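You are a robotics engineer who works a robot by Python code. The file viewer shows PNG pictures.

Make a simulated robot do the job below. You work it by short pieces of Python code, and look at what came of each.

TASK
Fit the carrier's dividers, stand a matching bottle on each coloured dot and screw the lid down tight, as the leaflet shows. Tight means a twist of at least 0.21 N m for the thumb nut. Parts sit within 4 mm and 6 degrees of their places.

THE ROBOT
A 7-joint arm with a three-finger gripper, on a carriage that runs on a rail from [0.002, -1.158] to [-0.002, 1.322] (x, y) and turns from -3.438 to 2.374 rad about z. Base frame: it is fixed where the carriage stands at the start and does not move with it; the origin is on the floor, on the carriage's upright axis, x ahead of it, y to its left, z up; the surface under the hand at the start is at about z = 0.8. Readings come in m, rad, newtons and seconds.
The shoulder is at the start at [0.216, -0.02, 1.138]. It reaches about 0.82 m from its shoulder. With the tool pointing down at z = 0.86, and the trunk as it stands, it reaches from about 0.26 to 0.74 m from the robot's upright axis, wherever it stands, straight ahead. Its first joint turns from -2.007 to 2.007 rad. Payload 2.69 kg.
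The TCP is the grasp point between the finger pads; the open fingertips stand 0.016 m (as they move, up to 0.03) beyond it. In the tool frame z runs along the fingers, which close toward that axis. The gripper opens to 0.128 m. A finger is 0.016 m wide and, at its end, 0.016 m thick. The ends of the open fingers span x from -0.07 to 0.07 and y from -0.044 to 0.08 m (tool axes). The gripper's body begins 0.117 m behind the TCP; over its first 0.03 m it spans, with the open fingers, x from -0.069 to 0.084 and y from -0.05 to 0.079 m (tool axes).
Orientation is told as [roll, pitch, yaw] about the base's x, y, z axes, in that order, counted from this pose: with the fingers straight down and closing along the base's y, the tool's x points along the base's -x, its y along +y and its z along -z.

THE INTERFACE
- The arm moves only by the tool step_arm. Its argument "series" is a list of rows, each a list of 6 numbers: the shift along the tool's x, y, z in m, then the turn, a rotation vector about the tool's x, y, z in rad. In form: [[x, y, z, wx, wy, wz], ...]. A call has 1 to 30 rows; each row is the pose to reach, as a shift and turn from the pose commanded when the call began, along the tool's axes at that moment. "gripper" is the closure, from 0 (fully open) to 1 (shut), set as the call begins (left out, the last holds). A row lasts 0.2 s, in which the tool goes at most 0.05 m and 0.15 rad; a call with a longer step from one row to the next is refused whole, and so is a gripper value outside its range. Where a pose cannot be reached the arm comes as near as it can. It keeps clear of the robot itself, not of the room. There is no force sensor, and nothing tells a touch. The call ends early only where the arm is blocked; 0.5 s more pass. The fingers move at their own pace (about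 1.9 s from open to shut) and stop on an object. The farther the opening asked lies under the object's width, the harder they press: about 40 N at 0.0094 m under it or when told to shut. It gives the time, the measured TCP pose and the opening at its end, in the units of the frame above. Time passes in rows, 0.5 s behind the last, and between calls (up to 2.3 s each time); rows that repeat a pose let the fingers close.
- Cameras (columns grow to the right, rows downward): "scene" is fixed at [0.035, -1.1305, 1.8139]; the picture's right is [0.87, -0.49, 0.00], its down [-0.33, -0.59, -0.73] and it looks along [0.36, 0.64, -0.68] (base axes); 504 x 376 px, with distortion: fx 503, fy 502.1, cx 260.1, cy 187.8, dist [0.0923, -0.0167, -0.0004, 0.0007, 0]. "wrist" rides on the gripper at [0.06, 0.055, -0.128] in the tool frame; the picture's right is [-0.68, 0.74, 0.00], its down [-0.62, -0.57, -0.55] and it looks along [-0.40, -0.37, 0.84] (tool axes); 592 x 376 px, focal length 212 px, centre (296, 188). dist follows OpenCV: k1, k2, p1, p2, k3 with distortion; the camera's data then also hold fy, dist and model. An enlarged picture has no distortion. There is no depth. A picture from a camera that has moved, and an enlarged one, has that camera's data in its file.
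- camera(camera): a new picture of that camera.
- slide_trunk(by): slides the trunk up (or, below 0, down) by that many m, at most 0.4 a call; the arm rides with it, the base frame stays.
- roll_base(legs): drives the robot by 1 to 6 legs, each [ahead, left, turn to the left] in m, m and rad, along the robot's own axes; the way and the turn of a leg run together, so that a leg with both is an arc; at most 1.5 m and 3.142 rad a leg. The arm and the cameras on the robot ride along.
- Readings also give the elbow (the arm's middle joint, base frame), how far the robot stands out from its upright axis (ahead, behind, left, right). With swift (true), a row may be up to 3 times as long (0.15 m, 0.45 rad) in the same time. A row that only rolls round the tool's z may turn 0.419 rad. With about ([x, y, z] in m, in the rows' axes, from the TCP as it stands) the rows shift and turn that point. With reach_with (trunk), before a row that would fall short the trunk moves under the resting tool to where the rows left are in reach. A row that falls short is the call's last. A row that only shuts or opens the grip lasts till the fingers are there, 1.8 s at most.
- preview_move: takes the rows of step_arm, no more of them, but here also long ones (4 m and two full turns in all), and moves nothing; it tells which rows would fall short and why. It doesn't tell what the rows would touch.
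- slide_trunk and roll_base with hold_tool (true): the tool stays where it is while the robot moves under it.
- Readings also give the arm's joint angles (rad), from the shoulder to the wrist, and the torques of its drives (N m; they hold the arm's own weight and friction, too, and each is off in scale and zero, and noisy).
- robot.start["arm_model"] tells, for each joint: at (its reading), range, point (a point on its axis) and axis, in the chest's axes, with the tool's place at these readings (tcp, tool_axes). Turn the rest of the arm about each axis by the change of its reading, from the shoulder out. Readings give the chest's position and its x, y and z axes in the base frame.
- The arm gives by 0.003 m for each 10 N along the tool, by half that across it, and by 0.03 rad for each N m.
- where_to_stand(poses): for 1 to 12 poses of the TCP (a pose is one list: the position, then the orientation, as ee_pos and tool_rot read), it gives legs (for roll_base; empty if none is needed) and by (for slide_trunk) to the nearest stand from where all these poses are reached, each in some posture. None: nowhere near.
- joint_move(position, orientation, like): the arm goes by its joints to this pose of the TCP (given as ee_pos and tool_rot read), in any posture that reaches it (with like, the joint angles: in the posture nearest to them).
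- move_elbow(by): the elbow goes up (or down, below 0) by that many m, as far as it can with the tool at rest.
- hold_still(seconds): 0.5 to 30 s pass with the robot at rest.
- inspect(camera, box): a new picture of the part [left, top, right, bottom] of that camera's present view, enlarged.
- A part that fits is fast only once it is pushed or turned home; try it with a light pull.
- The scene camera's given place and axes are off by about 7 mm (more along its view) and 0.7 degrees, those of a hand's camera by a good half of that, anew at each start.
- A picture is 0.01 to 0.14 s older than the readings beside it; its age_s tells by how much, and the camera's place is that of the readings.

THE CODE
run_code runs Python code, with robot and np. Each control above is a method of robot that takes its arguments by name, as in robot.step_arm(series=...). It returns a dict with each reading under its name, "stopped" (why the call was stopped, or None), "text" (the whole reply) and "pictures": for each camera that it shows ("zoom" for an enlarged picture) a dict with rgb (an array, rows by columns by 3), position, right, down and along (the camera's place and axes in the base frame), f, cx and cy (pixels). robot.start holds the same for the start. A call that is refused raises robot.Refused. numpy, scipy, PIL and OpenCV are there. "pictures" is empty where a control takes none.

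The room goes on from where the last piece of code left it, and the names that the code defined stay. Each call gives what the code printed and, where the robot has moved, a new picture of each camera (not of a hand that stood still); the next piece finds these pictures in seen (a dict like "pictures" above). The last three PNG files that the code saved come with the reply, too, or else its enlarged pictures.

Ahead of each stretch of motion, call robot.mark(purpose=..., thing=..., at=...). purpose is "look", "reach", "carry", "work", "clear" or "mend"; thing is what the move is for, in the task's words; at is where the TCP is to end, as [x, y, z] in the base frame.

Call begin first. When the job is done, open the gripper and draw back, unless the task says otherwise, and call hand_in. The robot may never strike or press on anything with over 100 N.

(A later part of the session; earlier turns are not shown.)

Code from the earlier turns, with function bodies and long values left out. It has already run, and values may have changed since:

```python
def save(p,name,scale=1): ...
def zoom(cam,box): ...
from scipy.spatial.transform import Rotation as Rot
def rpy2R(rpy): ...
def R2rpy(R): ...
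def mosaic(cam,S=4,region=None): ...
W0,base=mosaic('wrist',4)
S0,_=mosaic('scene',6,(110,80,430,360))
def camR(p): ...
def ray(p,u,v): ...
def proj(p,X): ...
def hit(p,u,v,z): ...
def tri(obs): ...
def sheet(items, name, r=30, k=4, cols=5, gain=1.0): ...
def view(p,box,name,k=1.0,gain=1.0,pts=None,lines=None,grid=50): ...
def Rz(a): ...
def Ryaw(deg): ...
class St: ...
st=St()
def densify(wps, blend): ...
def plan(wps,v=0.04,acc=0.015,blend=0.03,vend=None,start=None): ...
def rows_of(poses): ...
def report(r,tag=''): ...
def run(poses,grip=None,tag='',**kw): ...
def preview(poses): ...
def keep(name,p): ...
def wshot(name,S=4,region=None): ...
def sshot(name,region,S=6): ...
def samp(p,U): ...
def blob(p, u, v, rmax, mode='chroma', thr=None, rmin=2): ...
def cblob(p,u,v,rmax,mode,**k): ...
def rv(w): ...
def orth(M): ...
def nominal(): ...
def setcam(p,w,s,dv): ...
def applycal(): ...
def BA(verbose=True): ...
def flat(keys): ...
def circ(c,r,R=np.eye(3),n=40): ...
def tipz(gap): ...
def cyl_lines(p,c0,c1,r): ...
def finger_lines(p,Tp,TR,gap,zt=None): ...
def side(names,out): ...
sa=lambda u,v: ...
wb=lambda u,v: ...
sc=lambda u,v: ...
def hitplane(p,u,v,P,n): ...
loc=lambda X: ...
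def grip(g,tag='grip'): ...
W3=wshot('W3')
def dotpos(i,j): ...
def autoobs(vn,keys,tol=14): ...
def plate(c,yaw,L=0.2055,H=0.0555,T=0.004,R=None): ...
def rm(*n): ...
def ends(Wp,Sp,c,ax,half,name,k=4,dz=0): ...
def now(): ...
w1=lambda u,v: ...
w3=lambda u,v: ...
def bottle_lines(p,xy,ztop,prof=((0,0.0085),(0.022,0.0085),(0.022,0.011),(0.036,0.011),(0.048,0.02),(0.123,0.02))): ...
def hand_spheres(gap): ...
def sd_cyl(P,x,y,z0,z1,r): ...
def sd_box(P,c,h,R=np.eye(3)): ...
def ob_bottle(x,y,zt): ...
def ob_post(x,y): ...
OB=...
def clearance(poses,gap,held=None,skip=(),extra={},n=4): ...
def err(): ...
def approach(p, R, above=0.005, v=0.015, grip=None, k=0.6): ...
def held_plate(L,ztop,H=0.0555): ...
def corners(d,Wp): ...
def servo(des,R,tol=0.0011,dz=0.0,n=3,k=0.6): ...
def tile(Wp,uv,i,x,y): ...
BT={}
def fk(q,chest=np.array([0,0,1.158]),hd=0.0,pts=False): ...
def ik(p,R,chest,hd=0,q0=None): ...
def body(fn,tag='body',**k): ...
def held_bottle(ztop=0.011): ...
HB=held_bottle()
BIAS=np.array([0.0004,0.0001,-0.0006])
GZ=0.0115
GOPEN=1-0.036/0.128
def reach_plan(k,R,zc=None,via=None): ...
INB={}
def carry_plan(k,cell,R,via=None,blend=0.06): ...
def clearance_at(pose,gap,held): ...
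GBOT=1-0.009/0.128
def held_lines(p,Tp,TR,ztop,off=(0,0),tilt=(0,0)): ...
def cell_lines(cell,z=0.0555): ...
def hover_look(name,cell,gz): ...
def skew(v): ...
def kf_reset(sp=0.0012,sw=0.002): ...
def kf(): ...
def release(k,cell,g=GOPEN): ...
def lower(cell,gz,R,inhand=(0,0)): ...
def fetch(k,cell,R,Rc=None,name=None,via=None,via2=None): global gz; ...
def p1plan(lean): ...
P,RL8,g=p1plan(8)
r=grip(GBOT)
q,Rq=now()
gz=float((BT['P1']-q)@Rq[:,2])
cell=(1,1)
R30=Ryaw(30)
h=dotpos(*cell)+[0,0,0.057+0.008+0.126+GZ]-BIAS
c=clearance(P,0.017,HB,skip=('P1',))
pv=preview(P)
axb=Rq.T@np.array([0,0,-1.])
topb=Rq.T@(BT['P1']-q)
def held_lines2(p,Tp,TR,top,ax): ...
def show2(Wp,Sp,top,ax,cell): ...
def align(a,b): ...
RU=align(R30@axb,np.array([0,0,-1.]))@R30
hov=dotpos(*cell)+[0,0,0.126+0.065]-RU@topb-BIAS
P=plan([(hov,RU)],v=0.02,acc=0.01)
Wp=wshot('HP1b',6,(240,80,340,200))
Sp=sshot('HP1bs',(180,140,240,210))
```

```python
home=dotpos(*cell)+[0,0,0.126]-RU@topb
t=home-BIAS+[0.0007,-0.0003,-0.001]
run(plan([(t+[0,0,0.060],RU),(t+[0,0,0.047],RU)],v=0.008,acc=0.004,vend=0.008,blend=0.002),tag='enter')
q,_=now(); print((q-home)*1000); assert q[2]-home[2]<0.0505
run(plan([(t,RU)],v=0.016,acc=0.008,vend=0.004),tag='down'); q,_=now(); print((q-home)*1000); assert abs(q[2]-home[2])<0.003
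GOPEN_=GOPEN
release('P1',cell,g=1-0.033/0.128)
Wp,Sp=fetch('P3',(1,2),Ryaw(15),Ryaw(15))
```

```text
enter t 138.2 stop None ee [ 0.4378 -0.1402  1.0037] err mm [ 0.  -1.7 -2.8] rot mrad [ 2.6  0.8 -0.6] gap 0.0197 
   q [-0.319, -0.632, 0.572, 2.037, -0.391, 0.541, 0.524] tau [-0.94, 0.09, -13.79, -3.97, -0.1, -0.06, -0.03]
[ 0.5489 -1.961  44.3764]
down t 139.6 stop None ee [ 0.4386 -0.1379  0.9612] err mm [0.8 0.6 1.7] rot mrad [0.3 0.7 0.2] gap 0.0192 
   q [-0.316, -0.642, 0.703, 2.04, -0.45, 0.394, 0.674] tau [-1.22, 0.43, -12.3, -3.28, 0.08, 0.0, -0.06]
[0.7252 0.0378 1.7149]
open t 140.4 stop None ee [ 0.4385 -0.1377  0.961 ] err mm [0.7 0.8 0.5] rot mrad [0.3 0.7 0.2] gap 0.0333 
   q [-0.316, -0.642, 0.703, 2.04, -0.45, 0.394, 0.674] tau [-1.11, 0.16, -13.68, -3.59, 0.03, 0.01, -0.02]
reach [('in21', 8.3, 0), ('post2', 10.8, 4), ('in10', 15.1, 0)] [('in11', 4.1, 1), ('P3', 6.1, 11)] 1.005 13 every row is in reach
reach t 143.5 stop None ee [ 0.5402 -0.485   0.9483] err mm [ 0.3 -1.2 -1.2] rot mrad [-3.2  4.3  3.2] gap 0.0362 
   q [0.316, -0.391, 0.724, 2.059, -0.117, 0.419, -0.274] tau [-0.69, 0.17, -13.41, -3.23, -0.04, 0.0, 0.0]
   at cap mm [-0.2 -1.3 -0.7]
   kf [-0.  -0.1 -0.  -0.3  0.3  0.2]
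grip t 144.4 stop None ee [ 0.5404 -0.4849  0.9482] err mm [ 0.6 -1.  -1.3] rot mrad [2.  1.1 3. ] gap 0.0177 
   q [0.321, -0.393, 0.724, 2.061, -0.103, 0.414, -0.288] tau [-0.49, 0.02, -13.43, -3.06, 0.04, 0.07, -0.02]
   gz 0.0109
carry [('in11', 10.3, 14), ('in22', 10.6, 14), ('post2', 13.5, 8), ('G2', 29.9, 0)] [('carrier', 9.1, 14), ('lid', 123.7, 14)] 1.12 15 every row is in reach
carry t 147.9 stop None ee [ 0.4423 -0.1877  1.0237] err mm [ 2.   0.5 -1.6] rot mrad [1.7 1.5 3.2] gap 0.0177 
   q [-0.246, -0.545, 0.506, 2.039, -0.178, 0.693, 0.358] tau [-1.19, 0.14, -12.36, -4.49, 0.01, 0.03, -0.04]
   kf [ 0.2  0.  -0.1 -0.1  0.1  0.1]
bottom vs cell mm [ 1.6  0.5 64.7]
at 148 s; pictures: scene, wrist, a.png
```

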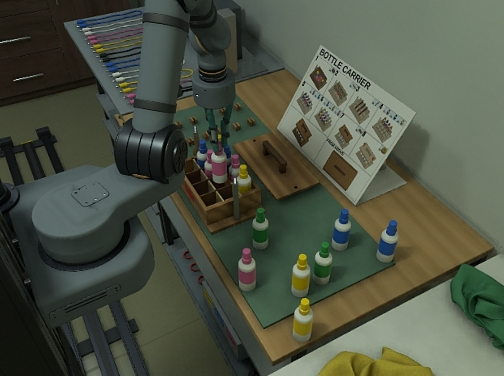

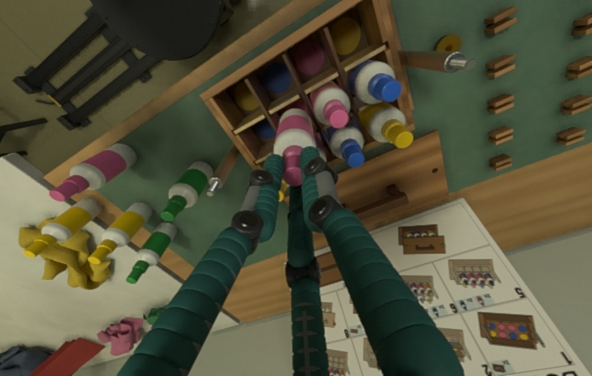

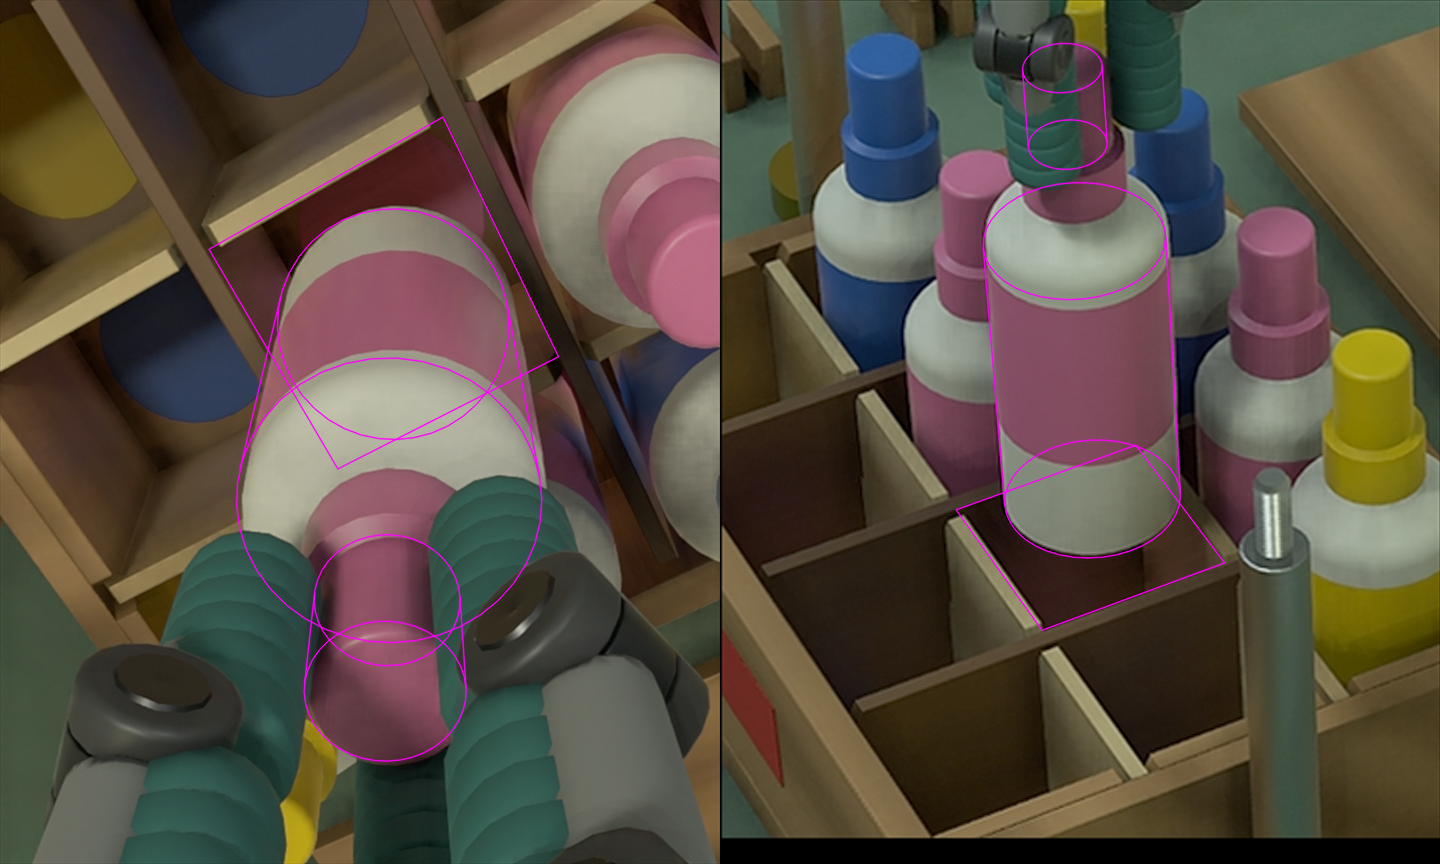

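```python
lower((1,2),gz,Ryaw(15),inhand=(0,0.0006))
release('P3',(1,2),g=1-0.033/0.128)
Wp,Sp=fetch('B3',(1,3),Ryaw(8),Ryaw(5))
```

```text
down t 149.8 stop None ee [ 0.4385 -0.1879  0.9601] err mm [-1.8  0.9  1.9] rot mrad [2.6 1.7 3.2] gap 0.0177 
   q [-0.239, -0.559, 0.688, 2.07, -0.11, 0.447, 0.428] tau [-0.68, 0.49, -10.73, -2.28, -0.19, -0.02, 0.01]
   vs home mm [-1.3 -0.2  1.1]
open t 150.6 stop None ee [ 0.4395 -0.1881  0.9581] err mm [-0.8  0.7 -1.1] rot mrad [2.6 1.7 3.2] gap 0.0328 
   q [-0.237, -0.559, 0.691, 2.073, -0.106, 0.436, 0.429] tau [-0.47, -0.22, -13.35, -2.86, 0.0, -0.04, 0.03]
reach [('in22', 10.8, 0), ('in11', 11.2, 0), ('post2', 20.0, 3)] [('in12', 5.0, 1), ('B3', 6.1, 13)] 1.005 15 every row is in reach
reach t 154.1 stop None ee [ 0.7127 -0.5733  0.9476] err mm [ 0.4  1.  -1.7] rot mrad [-0.1  1.  -2.6] gap 0.0355 
   q [0.237, -0.077, 1.22, 0.848, -0.353, 1.265, -0.635] tau [-0.43, -0.26, -18.97, -5.43, 0.16, -0.02, 0.03]
   at cap mm [-0.7  0.7 -1.1]
   kf [-0.1  0.  -0.1  0.1  0.1 -0.2]
grip t 155.2 stop None ee [ 0.7126 -0.5733  0.9476] err mm [ 0.4  0.9 -1.5] rot mrad [-0.2  0.9 -2.5] gap 0.0176 
   q [0.237, -0.079, 1.22, 0.85, -0.353, 1.264, -0.635] tau [-1.0, -0.08, -18.87, -5.31, 0.08, 0.05, 0.01]
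   gz 0.0104
carry [('in12', 10.3, 17), ('in23', 10.6, 17), ('post2', 11.9, 13), ('in22', 31.3, 17)] [('carrier', 9.1, 17), ('lid', 123.5, 17)] 1.13 18 every row is in reach
carry t 159.2 stop None ee [ 0.441  -0.2406  1.0234] err mm [ 0.6 -2.2 -1.9] rot mrad [-1.  -0.1  0.7] gap 0.0176 
   q [-0.187, -0.511, 0.433, 2.194, -0.154, 0.593, 0.469] tau [-0.42, 0.11, -11.14, -3.62, 0.15, 0.01, 0.04]
   kf [ 0.  -0.2 -0.2 -0.1 -0.1  0.1]
bottom vs cell mm [ 0.8 -2.3 64.7]
at 159 s; pictures: scene, wrist, a.png
```

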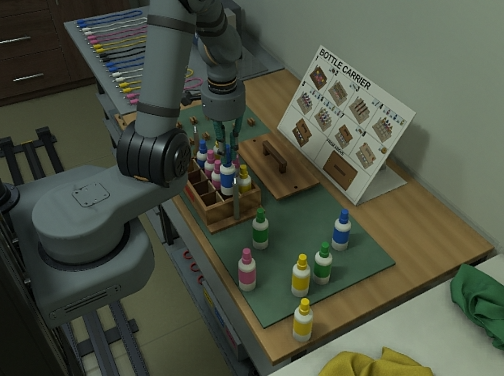

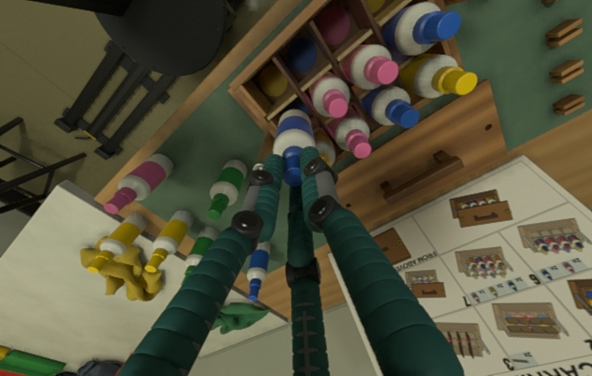

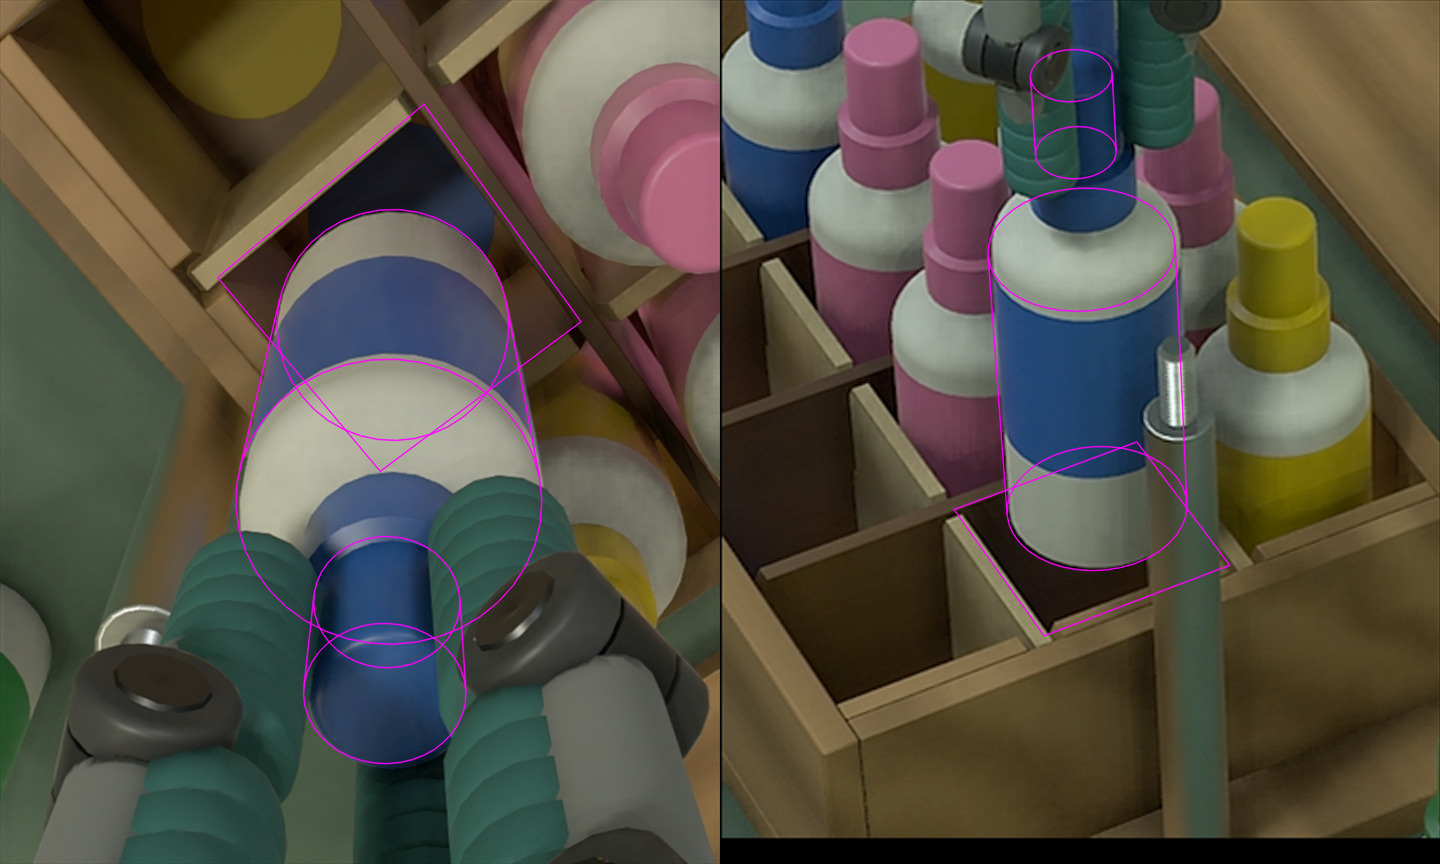

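```python
lower((1,3),gz,Ryaw(5),inhand=(0,-0.0005))
release('B3',(1,3),g=1-0.033/0.128)
for k in ('Y4','Y2','P4','B1'):
    P,c,c2,z=reach_plan(k,Ryaw(0)); print(k,c[:3],z,preview(P))
```

```text
enter t 160.4 stop None ee [ 0.4407 -0.2372  1.0031] err mm [ 0.6 -0.3 -1.5] rot mrad [-1.  -0.1  0.7] gap 0.0176 
   q [-0.192, -0.517, 0.49, 2.213, -0.131, 0.506, 0.504] tau [-0.33, -0.31, -12.05, -3.38, 0.13, 0.1, -0.03]
down t 161.8 stop None ee [ 0.4393 -0.2374  0.9605] err mm [-1.1  0.5  2.8] rot mrad [-0.9 -1.1  0.7] gap 0.0176 
   q [-0.187, -0.52, 0.635, 2.22, -0.089, 0.326, 0.553] tau [-0.88, 0.16, -10.59, -2.44, 0.13, 0.09, -0.07]
   vs home mm [-0.6  1.   1.8]
open t 162.6 stop None ee [ 0.4398 -0.2376  0.9582] err mm [-0.6  0.3 -0.5] rot mrad [-0.9 -1.1  0.7] gap 0.0326 
   q [-0.187, -0.52, 0.641, 2.222, -0.086, 0.319, 0.555] tau [-0.62, -0.12, -12.31, -2.41, 0.05, -0.04, -0.01]
Y4 [('in12', 8.5, 0), ('post2', 10.4, 3), ('in23', 13.3, 0)] 1.0149999999999997 every row is in reach
Y2 [('in12', 8.5, 0), ('post2', 10.4, 3), ('in23', 13.3, 0)] 1.0149999999999997 every row is in reach
P4 [('in12', 8.5, 0), ('post2', 8.8, 2), ('in23', 13.3, 0)] 1.0149999999999997 every row is in reach
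B1 [('post2', 6.7, 2), ('in12', 8.5, 0), ('in23', 13.3, 0)] 1.0149999999999997 every row is in reach
at 163 s; pictures: scene, wrist
```

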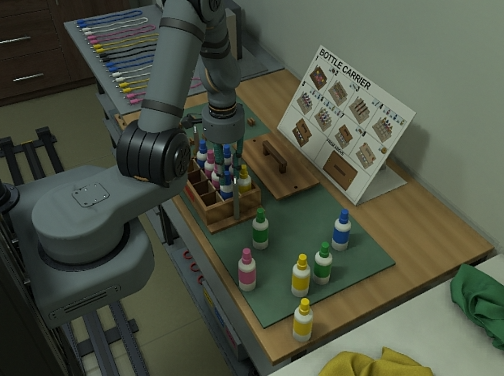

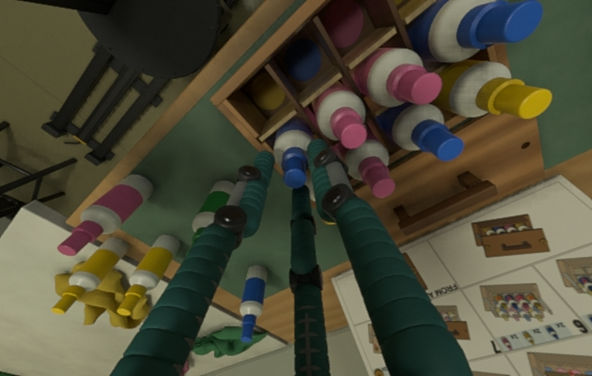

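```python
def clear_all(poses,gap,held=None,skip=()):
    S=hand_spheres(gap)
    if held is not None: S=np.r_[S,held]
    out={}; prev=(st.p,st.R)
    for p,R in poses:
        w=Rot.from_matrix(R@prev[1].T).as_rotvec()
        for t in (0.25,0.5,0.75,1):
            P=prev[0]+(p-prev[0])*t+S[:,:3]@(rv(w*t)@prev[1]).T
            for k,f in OB.items():
                if k not in skip: out[k]=min(out.get(k,9e9),1000*(f(P)-S[:,3]).min())
        prev=(p,R)
    return out
def reach_plan(k,R,zc=None,via=None):
    g=BT[k]+[0,0,GZ]-BIAS
    near={n for n in OB if n.startswith('in') and np.hypot(*(INB[n][:2]-st.p[:2]))<0.02}
    c0=clear_all([(st.p,st.R)],0.034)
    for z in np.arange(0.995,1.07,0.01):
        w=[([st.p[0],st.p[1],z],st.R),([g[0],g[1],z],R),(g,R)]
        P=plan(w,v=0.048,acc=0.016,blend=0.04,vend=0.008)
        ca=clear_all(P,0.034,skip=(k,*near)); c2=clearance(P,0.03,skip=[n for n in OB if n!=k and n not in near])
        if all(d>min(13,c0[n]-1.5) for n,d in ca.items()) and c2[0][1]>3: break
    return P,clearance(P,0.034,skip=(k,*near)),c2,z
Wp,Sp=fetch('Y4',(0,0),Ryaw(0),Ryaw(0))
```

```text
reach [('in12', 8.5, 0), ('in23', 13.3, 0), ('post2', 19.6, 2)] [('in13', 6.0, 0), ('Y4', 6.2, 13)] 1.025 15 every row is in reach
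reach t 166.2 stop None ee [ 0.4161 -0.6552  0.9401] err mm [ 0.2 -1.5 -0.3] rot mrad [-0.  1.  2.] gap 0.0358 
   q [0.997, -0.768, 0.674, 2.327, -0.035, 0.164, -0.264] tau [-0.43, -0.22, -12.1, -1.63, 0.11, -0.06, -0.02]
   at cap mm [-0.  -1.3  0.5]
   kf [ 0.  -0.1  0.1 -0.   0.   0.1]
grip t 167.4 stop None ee [ 0.4161 -0.6552  0.94  ] err mm [ 0.2 -1.4 -0.4] rot mrad [2.  1.  1.9] gap 0.0177 
   q [0.997, -0.77, 0.674, 2.327, -0.031, 0.162, -0.265] tau [-0.81, 0.07, -11.7, -1.96, 0.01, -0.01, 0.0]
   gz 0.0119
carry [('in10', 10.6, 17), ('P4', 13.2, 7), ('post2', 14.4, 11), ('in13', 15.6, 12)] [('carrier', 9.1, 18), ('lid', 169.5, 18)] 1.08 19 every row is in reach
carry t 171.6 stop None ee [ 0.3891 -0.0858  1.0243] err mm [-0.7  2.2 -1. ] rot mrad [-0.  1.  2.] gap 0.0177 
   q [-0.216, -0.871, 0.644, 1.749, -0.229, 0.869, 0.871] tau [-0.74, 0.35, -15.23, -4.94, 0.05, 0.11, -0.04]
   kf [-0.2  0.1 -0.1 -0.1 -0.   0.2]
bottom vs cell mm [-1.2  1.7 63.5]
at 172 s; pictures: scene, wrist, a.png
```

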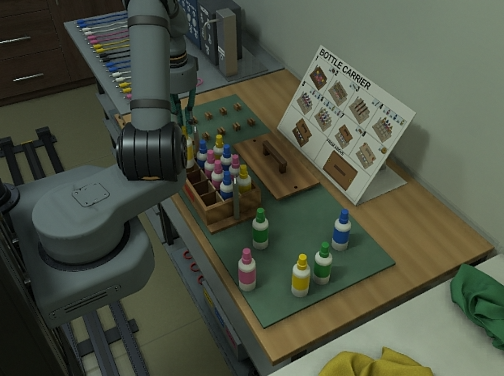

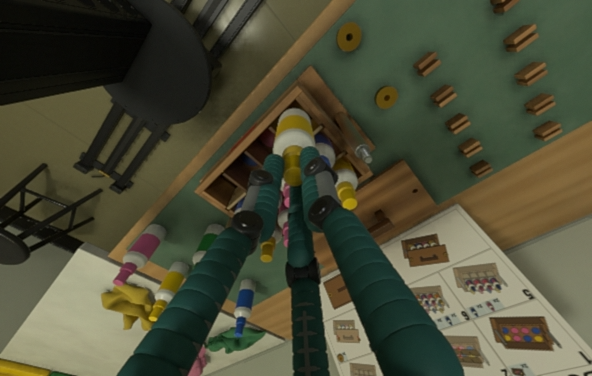

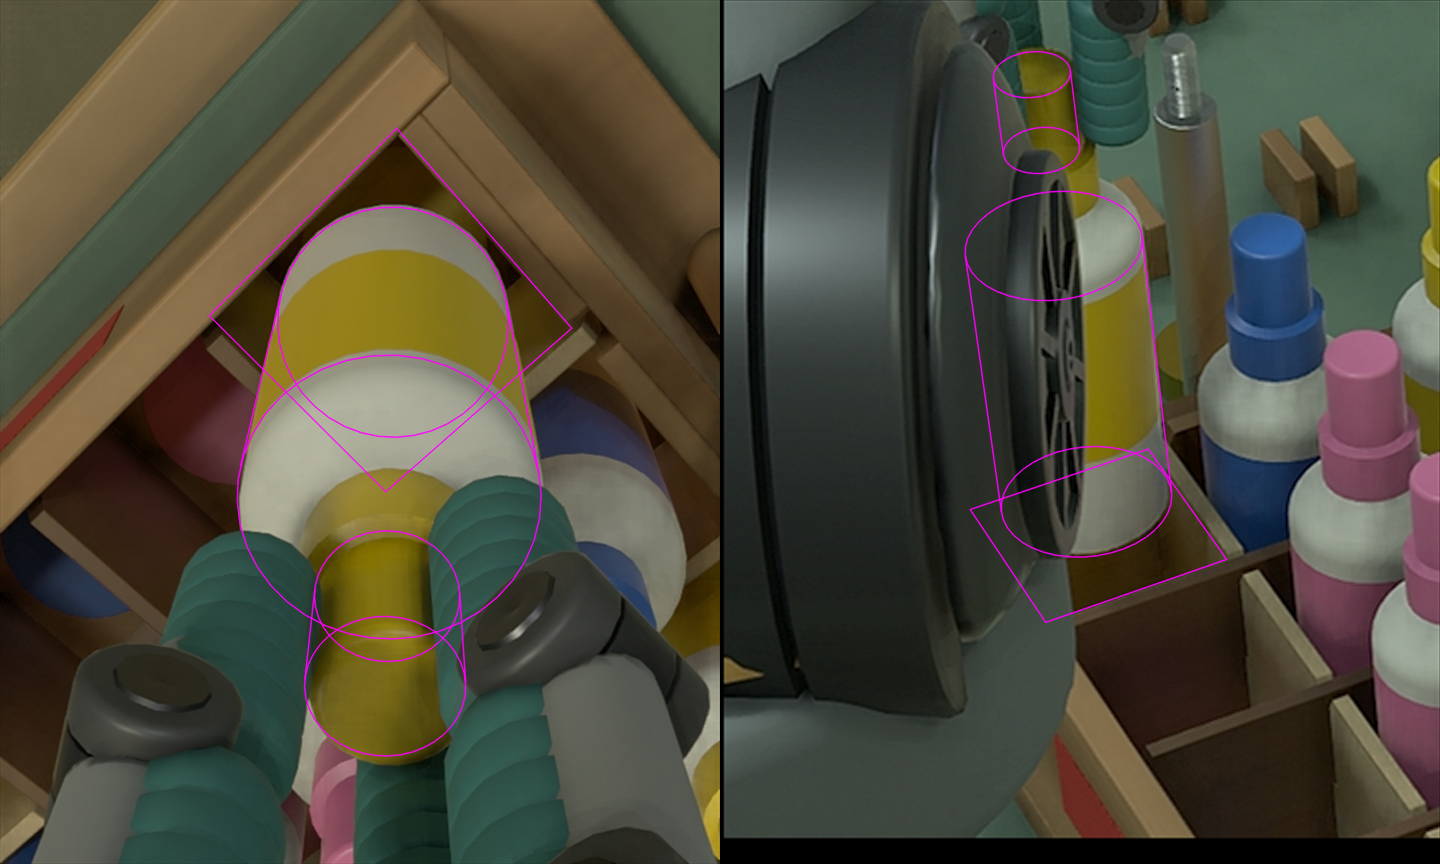

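```python
lower((0,0),gz,Ryaw(0),inhand=(-0.0003,0.0002))
release('Y4',(0,0),g=1-0.034/0.128)
Wp,Sp=fetch('P4',(0,1),Ryaw(-10),Ryaw(-5))
```

```text
enter t 172.6 stop None ee [ 0.3919 -0.0866  1.0041] err mm [ 1.3  2.3 -2. ] rot mrad [0. 1. 0.] gap 0.0177 
   q [-0.209, -0.876, 0.691, 1.758, -0.209, 0.805, 0.887] tau [-0.44, -0.51, -15.33, -4.48, 0.1, 0.0, 0.01]
down t 173.8 stop None ee [ 0.3899 -0.0863  0.961 ] err mm [-0.2  1.9  1.8] rot mrad [-0.  1.  2.] gap 0.0177 
   q [-0.199, -0.888, 0.803, 1.763, -0.171, 0.668, 0.927] tau [-0.18, 0.43, -12.64, -3.28, -0.02, -0.33, -0.03]
   vs home mm [-0.3  0.9  0.4]
open t 174.6 stop None ee [ 0.3893 -0.087   0.9586] err mm [-0.8  1.2 -1.6] rot mrad [2. 1. 2.] gap 0.0337 
   q [-0.197, -0.892, 0.806, 1.766, -0.166, 0.658, 0.929] tau [-0.85, -0.06, -15.5, -3.74, 0.02, -0.05, 0.06]
reach [('in10', 15.0, 0), ('in11', 27.9, 1), ('post2', 28.9, 5)] [('in00', 5.1, 1), ('P4', 6.2, 12)] 1.005 14 every row is in reach
reach t 177.9 stop None ee [ 0.3717 -0.4837  0.9482] err mm [ 3.   0.4 -0.9] rot mrad [ 5.3  1.1 -1.5] gap 0.0352 
   q [1.11, -1.566, 0.63, 2.365, -0.017, 0.168, 0.576] tau [-0.69, 0.09, -11.76, -1.73, -0.05, 0.08, 0.06]
   at cap mm [ 2.   0.7 -0.5]
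   kf [ 0.2  0.1 -0.1  0.2 -0.  -0. ]
grip t 179.0 stop None ee [ 0.3716 -0.4838  0.9482] err mm [ 2.8  0.2 -0.8] rot mrad [ 5.   1.1 -1.5] gap 0.0175 
   q [1.11, -1.566, 0.63, 2.365, -0.021, 0.168, 0.579] tau [-1.05, -0.07, -11.34, -1.99, 0.17, 0.01, -0.08]
   gz 0.0109
carry [('in00', 10.3, 12), ('in11', 10.6, 12), ('in12', 13.9, 9), ('in13', 17.0, 8)] [('carrier', 9.1, 12), ('lid', 169.4, 12)] 1.04 13 every row is in reach
carry t 182.1 stop None ee [ 0.3899 -0.1393  1.0256] err mm [-0.  -1.1  0.3] rot mrad [ 1.9 -1.2  0.3] gap 0.0175 
   q [0.291, -1.403, 0.705, 1.609, -0.257, 0.96, 0.955] tau [-0.52, 0.29, -15.54, -5.2, 0.1, 0.01, -0.07]
   kf [-0.1 -0.1  0.   0.1 -0.1  0.1]
bottom vs cell mm [-0.1 -1.  65.7]
at 182 s; pictures: scene, wrist, a.png
```

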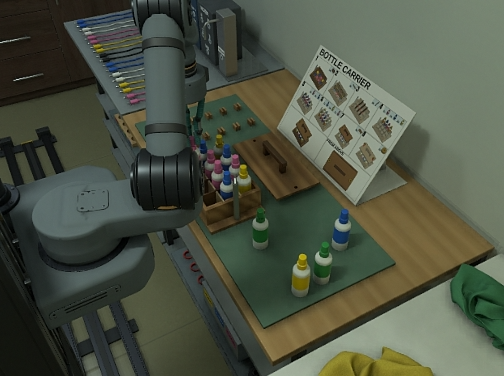

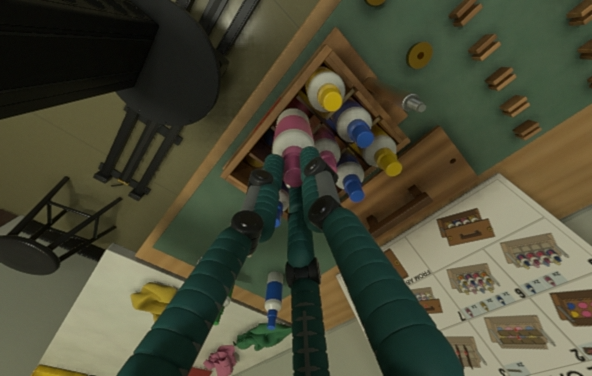

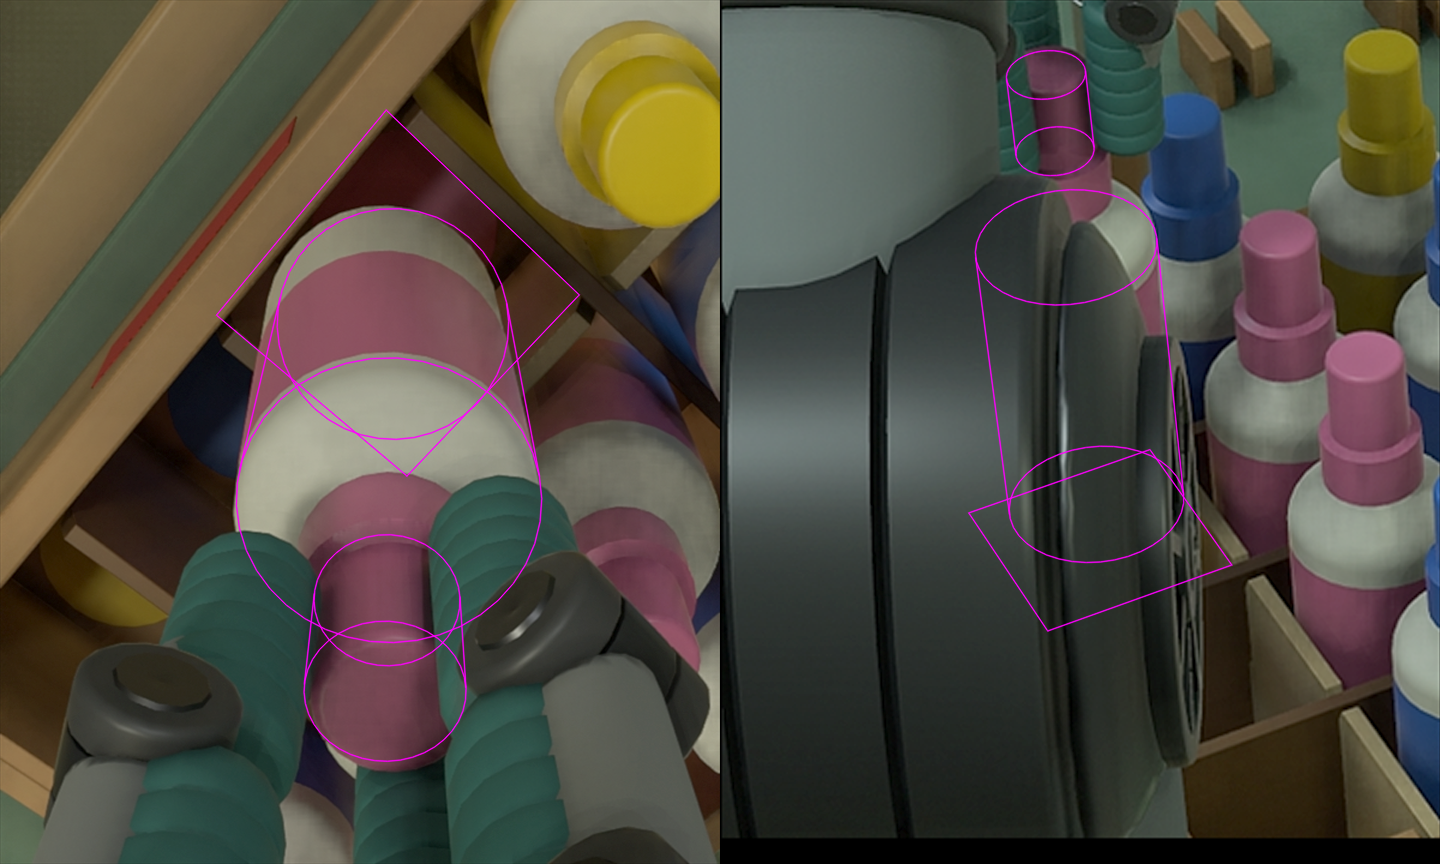

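```python
lower((0,1),gz,Ryaw(-5),inhand=(-0.001,-0.0007))
release('P4',(0,1),g=1-0.033/0.128)
Wp,Sp=fetch('B1',(0,2),Ryaw(-5),Ryaw(-5))
```

```text
down t 183.9 stop None ee [ 0.3917 -0.1366  0.9598] err mm [0.8 0.9 1.6] rot mrad [4.1 0.6 0.3] gap 0.0175 
   q [0.307, -1.415, 0.871, 1.6, -0.201, 0.775, 1.004] tau [-1.1, 0.87, -13.54, -3.92, -0.05, -0.33, -0.04]
   vs home mm [0.9 1.4 0. ]
open t 184.7 stop None ee [ 0.3915 -0.1381  0.9583] err mm [ 0.6 -0.6 -0.9] rot mrad [ 4.1  0.6 -1.7] gap 0.0325 
   q [0.311, -1.417, 0.874, 1.604, -0.199, 0.77, 1.005] tau [-0.55, 0.24, -16.39, -4.2, 0.0, -0.02, 0.05]
reach [('in00', 8.4, 0), ('post2', 15.6, 5), ('in11', 15.8, 0)] [('in01', 5.7, 0), ('B1', 6.2, 13)] 1.015 15 every row is in reach
reach t 188.3 stop None ee [ 0.6349 -0.4887  0.952 ] err mm [0.1 0.7 2.7] rot mrad [-0.8  2.1  2.3] gap 0.0356 
   q [0.634, -0.773, 0.993, 1.349, -0.248, 0.932, -0.009] tau [-0.45, -0.2, -17.57, -4.51, 0.1, -0.05, 0.03]
   at cap mm [-0.4  0.4  3. ]
   kf [-0.   0.   0.3 -0.1 -0.   0.1]
grip t 189.2 stop None ee [ 0.6336 -0.4883  0.9504] err mm [-1.3  1.3  2.3] rot mrad [-0.7  2.1  2.2] gap 0.0177 
   q [0.634, -0.773, 0.998, 1.349, -0.246, 0.927, -0.007] tau [-1.07, 0.12, -16.88, -4.93, 0.01, -0.08, 0.07]
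   gz 0.0127
carry [('in01', 10.3, 16), ('in12', 10.6, 16), ('post2', 20.1, 10), ('in13', 31.2, 16)] [('carrier', 9.1, 16), ('lid', 169.3, 16)] 1.13 17 every row is in reach
carry t 193.1 stop None ee [ 0.3922 -0.1878  1.0266] err mm [2.1 0.6 1.3] rot mrad [-0.7  3.1  2.3] gap 0.0177 
   q [0.36, -1.412, 0.62, 1.785, -0.225, 0.86, 0.925] tau [-1.32, 0.44, -14.4, -5.02, 0.15, 0.13, -0.04]
   kf [0.1 0.  0.1 0.  0.2 0. ]
bottom vs cell mm [ 1.   0.  65.3]
at 193 s; pictures: scene, wrist, a.png
```

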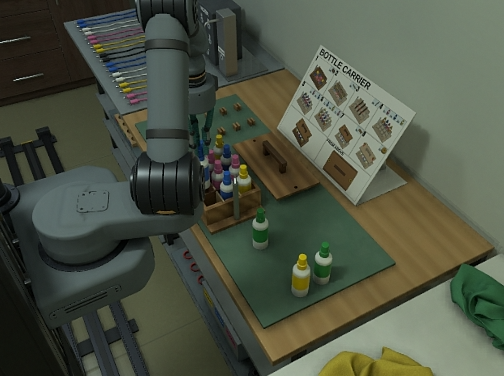

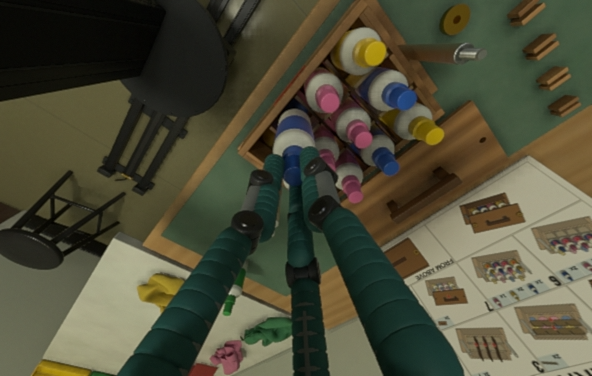

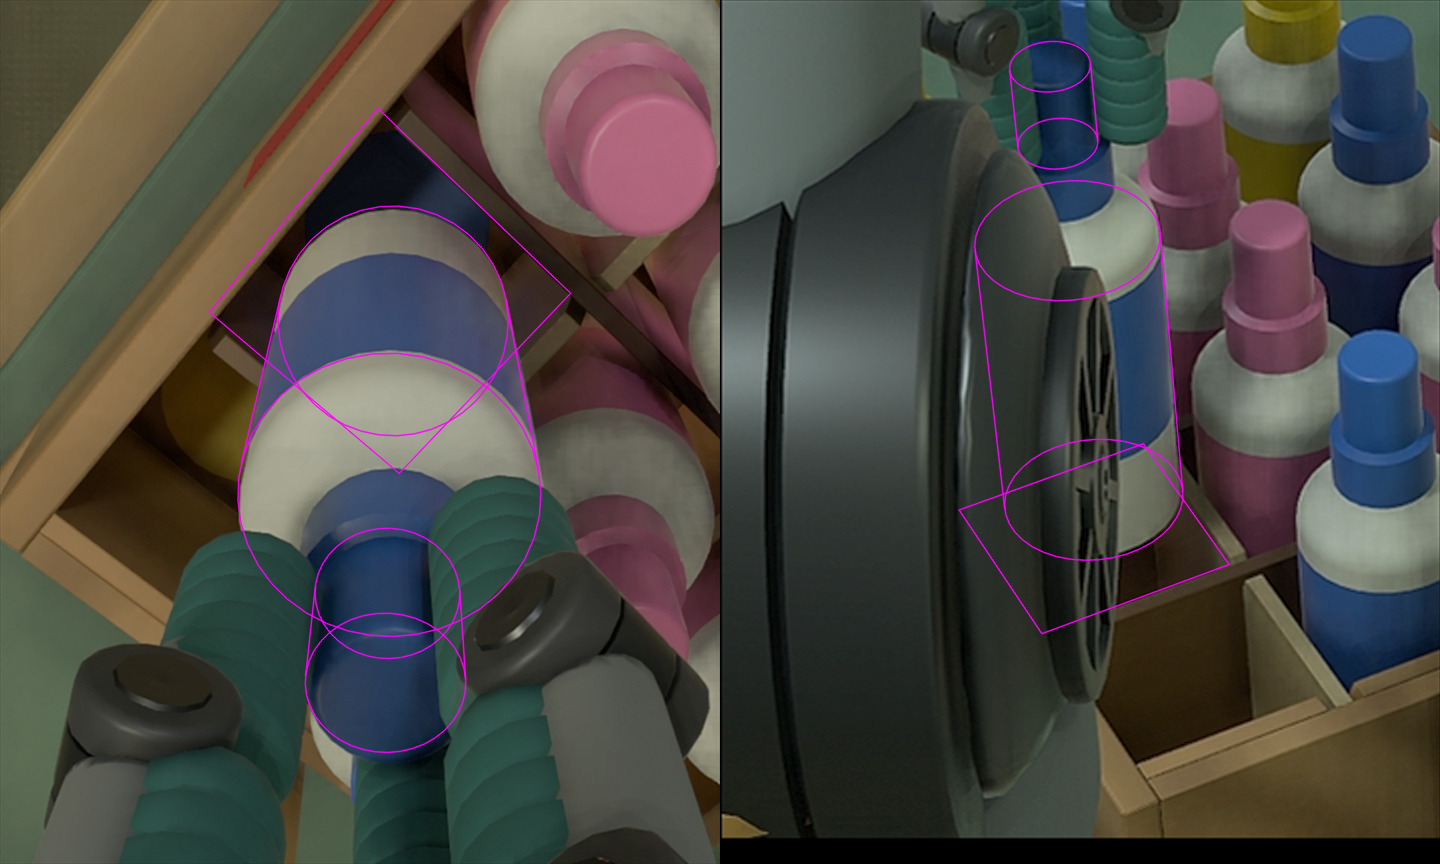

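```python
lower((0,2),gz,Ryaw(-5),inhand=(0.0003,-0.0002))
release('B1',(0,2),g=1-0.033/0.128)
Wp,Sp=fetch('Y2',(0,3),Ryaw(-5),Ryaw(-15))
```

```text
down t 195.0 stop None ee [ 0.3907 -0.1875  0.9608] err mm [0.9 0.7 0.8] rot mrad [-0.3 -4.   0.3] gap 0.0177 
   q [0.384, -1.445, 0.787, 1.798, -0.173, 0.646, 0.998] tau [-0.91, -0.51, -13.69, -3.22, 0.26, -0.05, -0.06]
   vs home mm [-0.1  0.5 -0.3]
open t 195.8 stop None ee [ 0.3895 -0.1881  0.9603] err mm [-0.3  0.1 -0.7] rot mrad [-0.3 -4.   0.3] gap 0.0326 
   q [0.386, -1.447, 0.787, 1.799, -0.171, 0.642, 1.0] tau [-0.23, -0.08, -15.24, -3.65, 0.08, -0.02, -0.03]
reach [('in01', 8.7, 0), ('in12', 17.2, 0), ('post2', 21.5, 3)] [('in02', 5.9, 0), ('Y2', 6.2, 12)] 1.025 14 every row is in reach
reach t 199.0 stop None ee [ 0.4693 -0.5586  0.9483] err mm [-0.8  0.3 -1.1] rot mrad [-0.2 -2.   0.3] gap 0.0356 
   q [1.038, -1.148, 0.719, 2.066, -0.106, 0.41, 0.108] tau [-0.79, -0.38, -13.66, -2.63, 0.04, -0.03, 0.02]
   at cap mm [-0.6 -0.3 -0.2]
   kf [-0.  -0.  -0.  -0.  -0.1 -0. ]
grip t 200.5 stop None ee [ 0.4692 -0.5586  0.9487] err mm [-0.8  0.3 -0.6] rot mrad [-0.1 -1.9  0.3] gap 0.0177 
   q [1.038, -1.148, 0.717, 2.066, -0.106, 0.412, 0.106] tau [-1.04, 0.13, -13.53, -3.59, 0.08, -0.02, -0.01]
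   gz 0.0116
carry [('in02', 10.3, 14), ('in13', 10.6, 14), ('post2', 13.8, 9), ('G2', 24.5, 0)] [('carrier', 9.1, 14), ('lid', 169.2, 14)] 1.1 15 every row is in reach
carry t 204.1 stop None ee [ 0.391  -0.2386  1.0262] err mm [ 0.8 -0.   0.9] rot mrad [-0.7  1.2 -1.2] gap 0.0177 
   q [0.475, -1.466, 0.557, 1.93, -0.195, 0.761, 1.066] tau [-1.32, 0.04, -13.49, -4.64, -0.03, 0.06, 0.02]
   kf [ 0.  -0.   0.1  0.1  0.1 -0.1]
bottom vs cell mm [ 0.  -0.1 65.8]
at 204 s; pictures: scene, wrist, a.png
```

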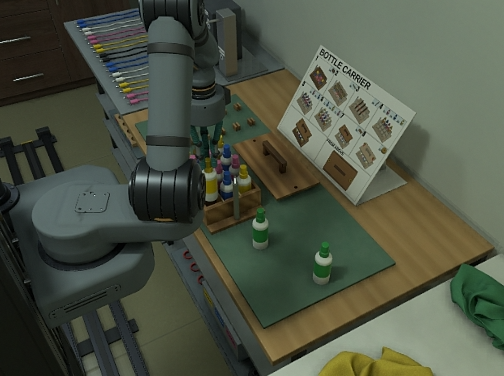

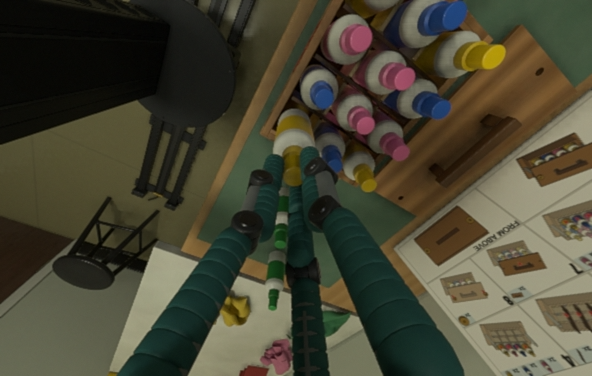

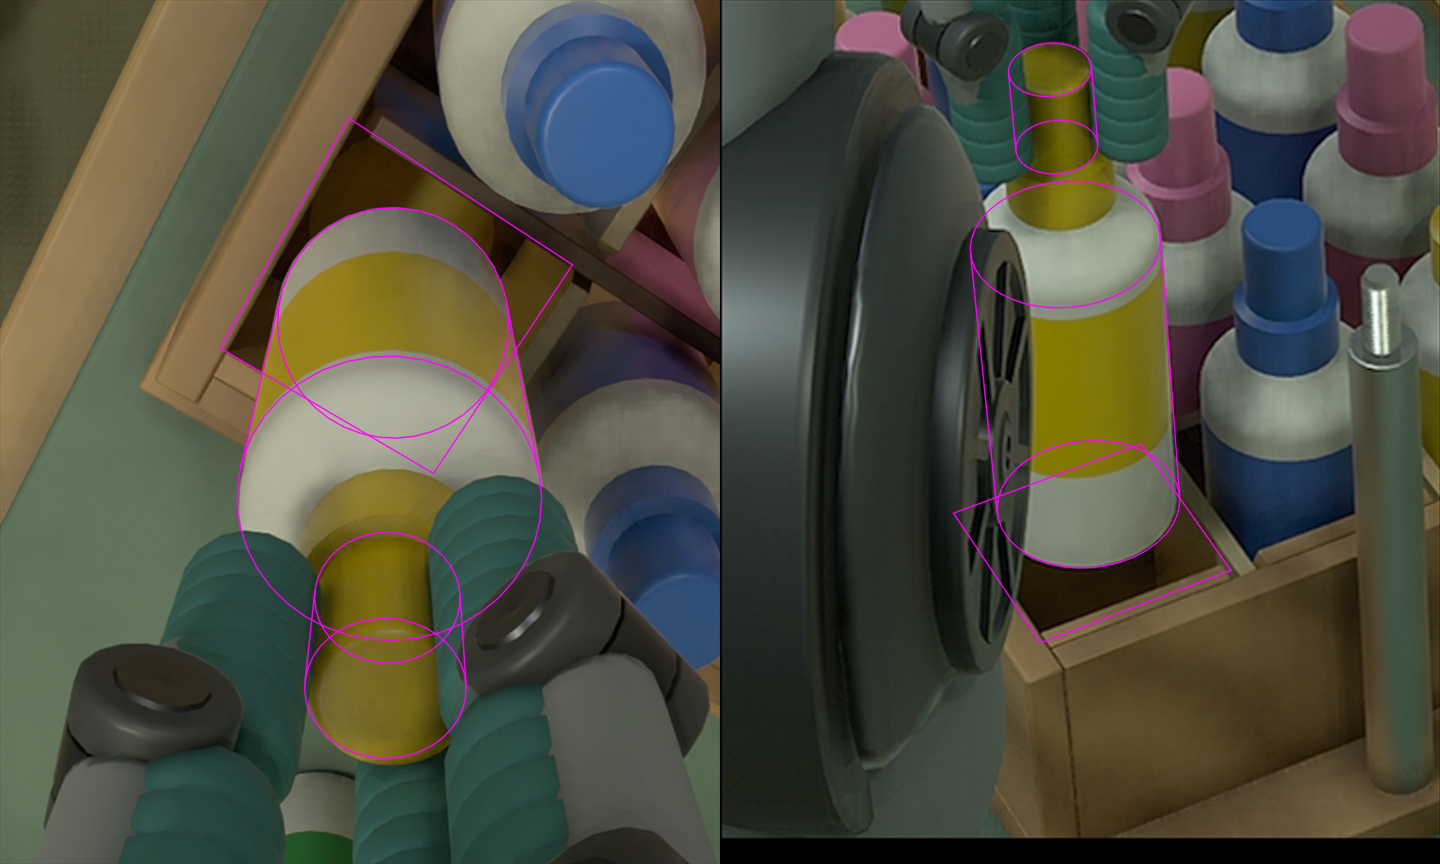

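```python
lower((0,3),gz,Ryaw(-15))
release('Y2',(0,3),g=1-0.033/0.128)
view(S0,(720,300,1230,740),'a.png',2.4,gain=1.5)
view(W0,(740,430,1290,920),'b.png',2.2,gain=1.4)
view(W3,(1380,780,2150,1380),'c.png',1.6,gain=1.6)
```

```text
down t 205.9 stop None ee [ 0.3899 -0.2386  0.9611] err mm [-0.3 -0.   2.2] rot mrad [-0.5 -1.9 -4.2] gap 0.0177 
   q [0.499, -1.496, 0.737, 1.939, -0.143, 0.539, 1.138] tau [-1.38, -0.4, -13.08, -2.79, 0.05, -0.13, 0.03]
   vs home mm [-0.1  0.2  1. ]
open t 206.6 stop None ee [ 0.3908 -0.2378  0.9591] err mm [ 0.6  0.8 -0.8] rot mrad [-0.5 -1.9 -2.2] gap 0.0328 
   q [0.497, -1.492, 0.74, 1.936, -0.143, 0.539, 1.138] tau [-0.56, -0.04, -14.15, -3.32, 0.17, -0.01, -0.05]
at 207 s; pictures: scene, wrist, a.png, b.png, c.png
```

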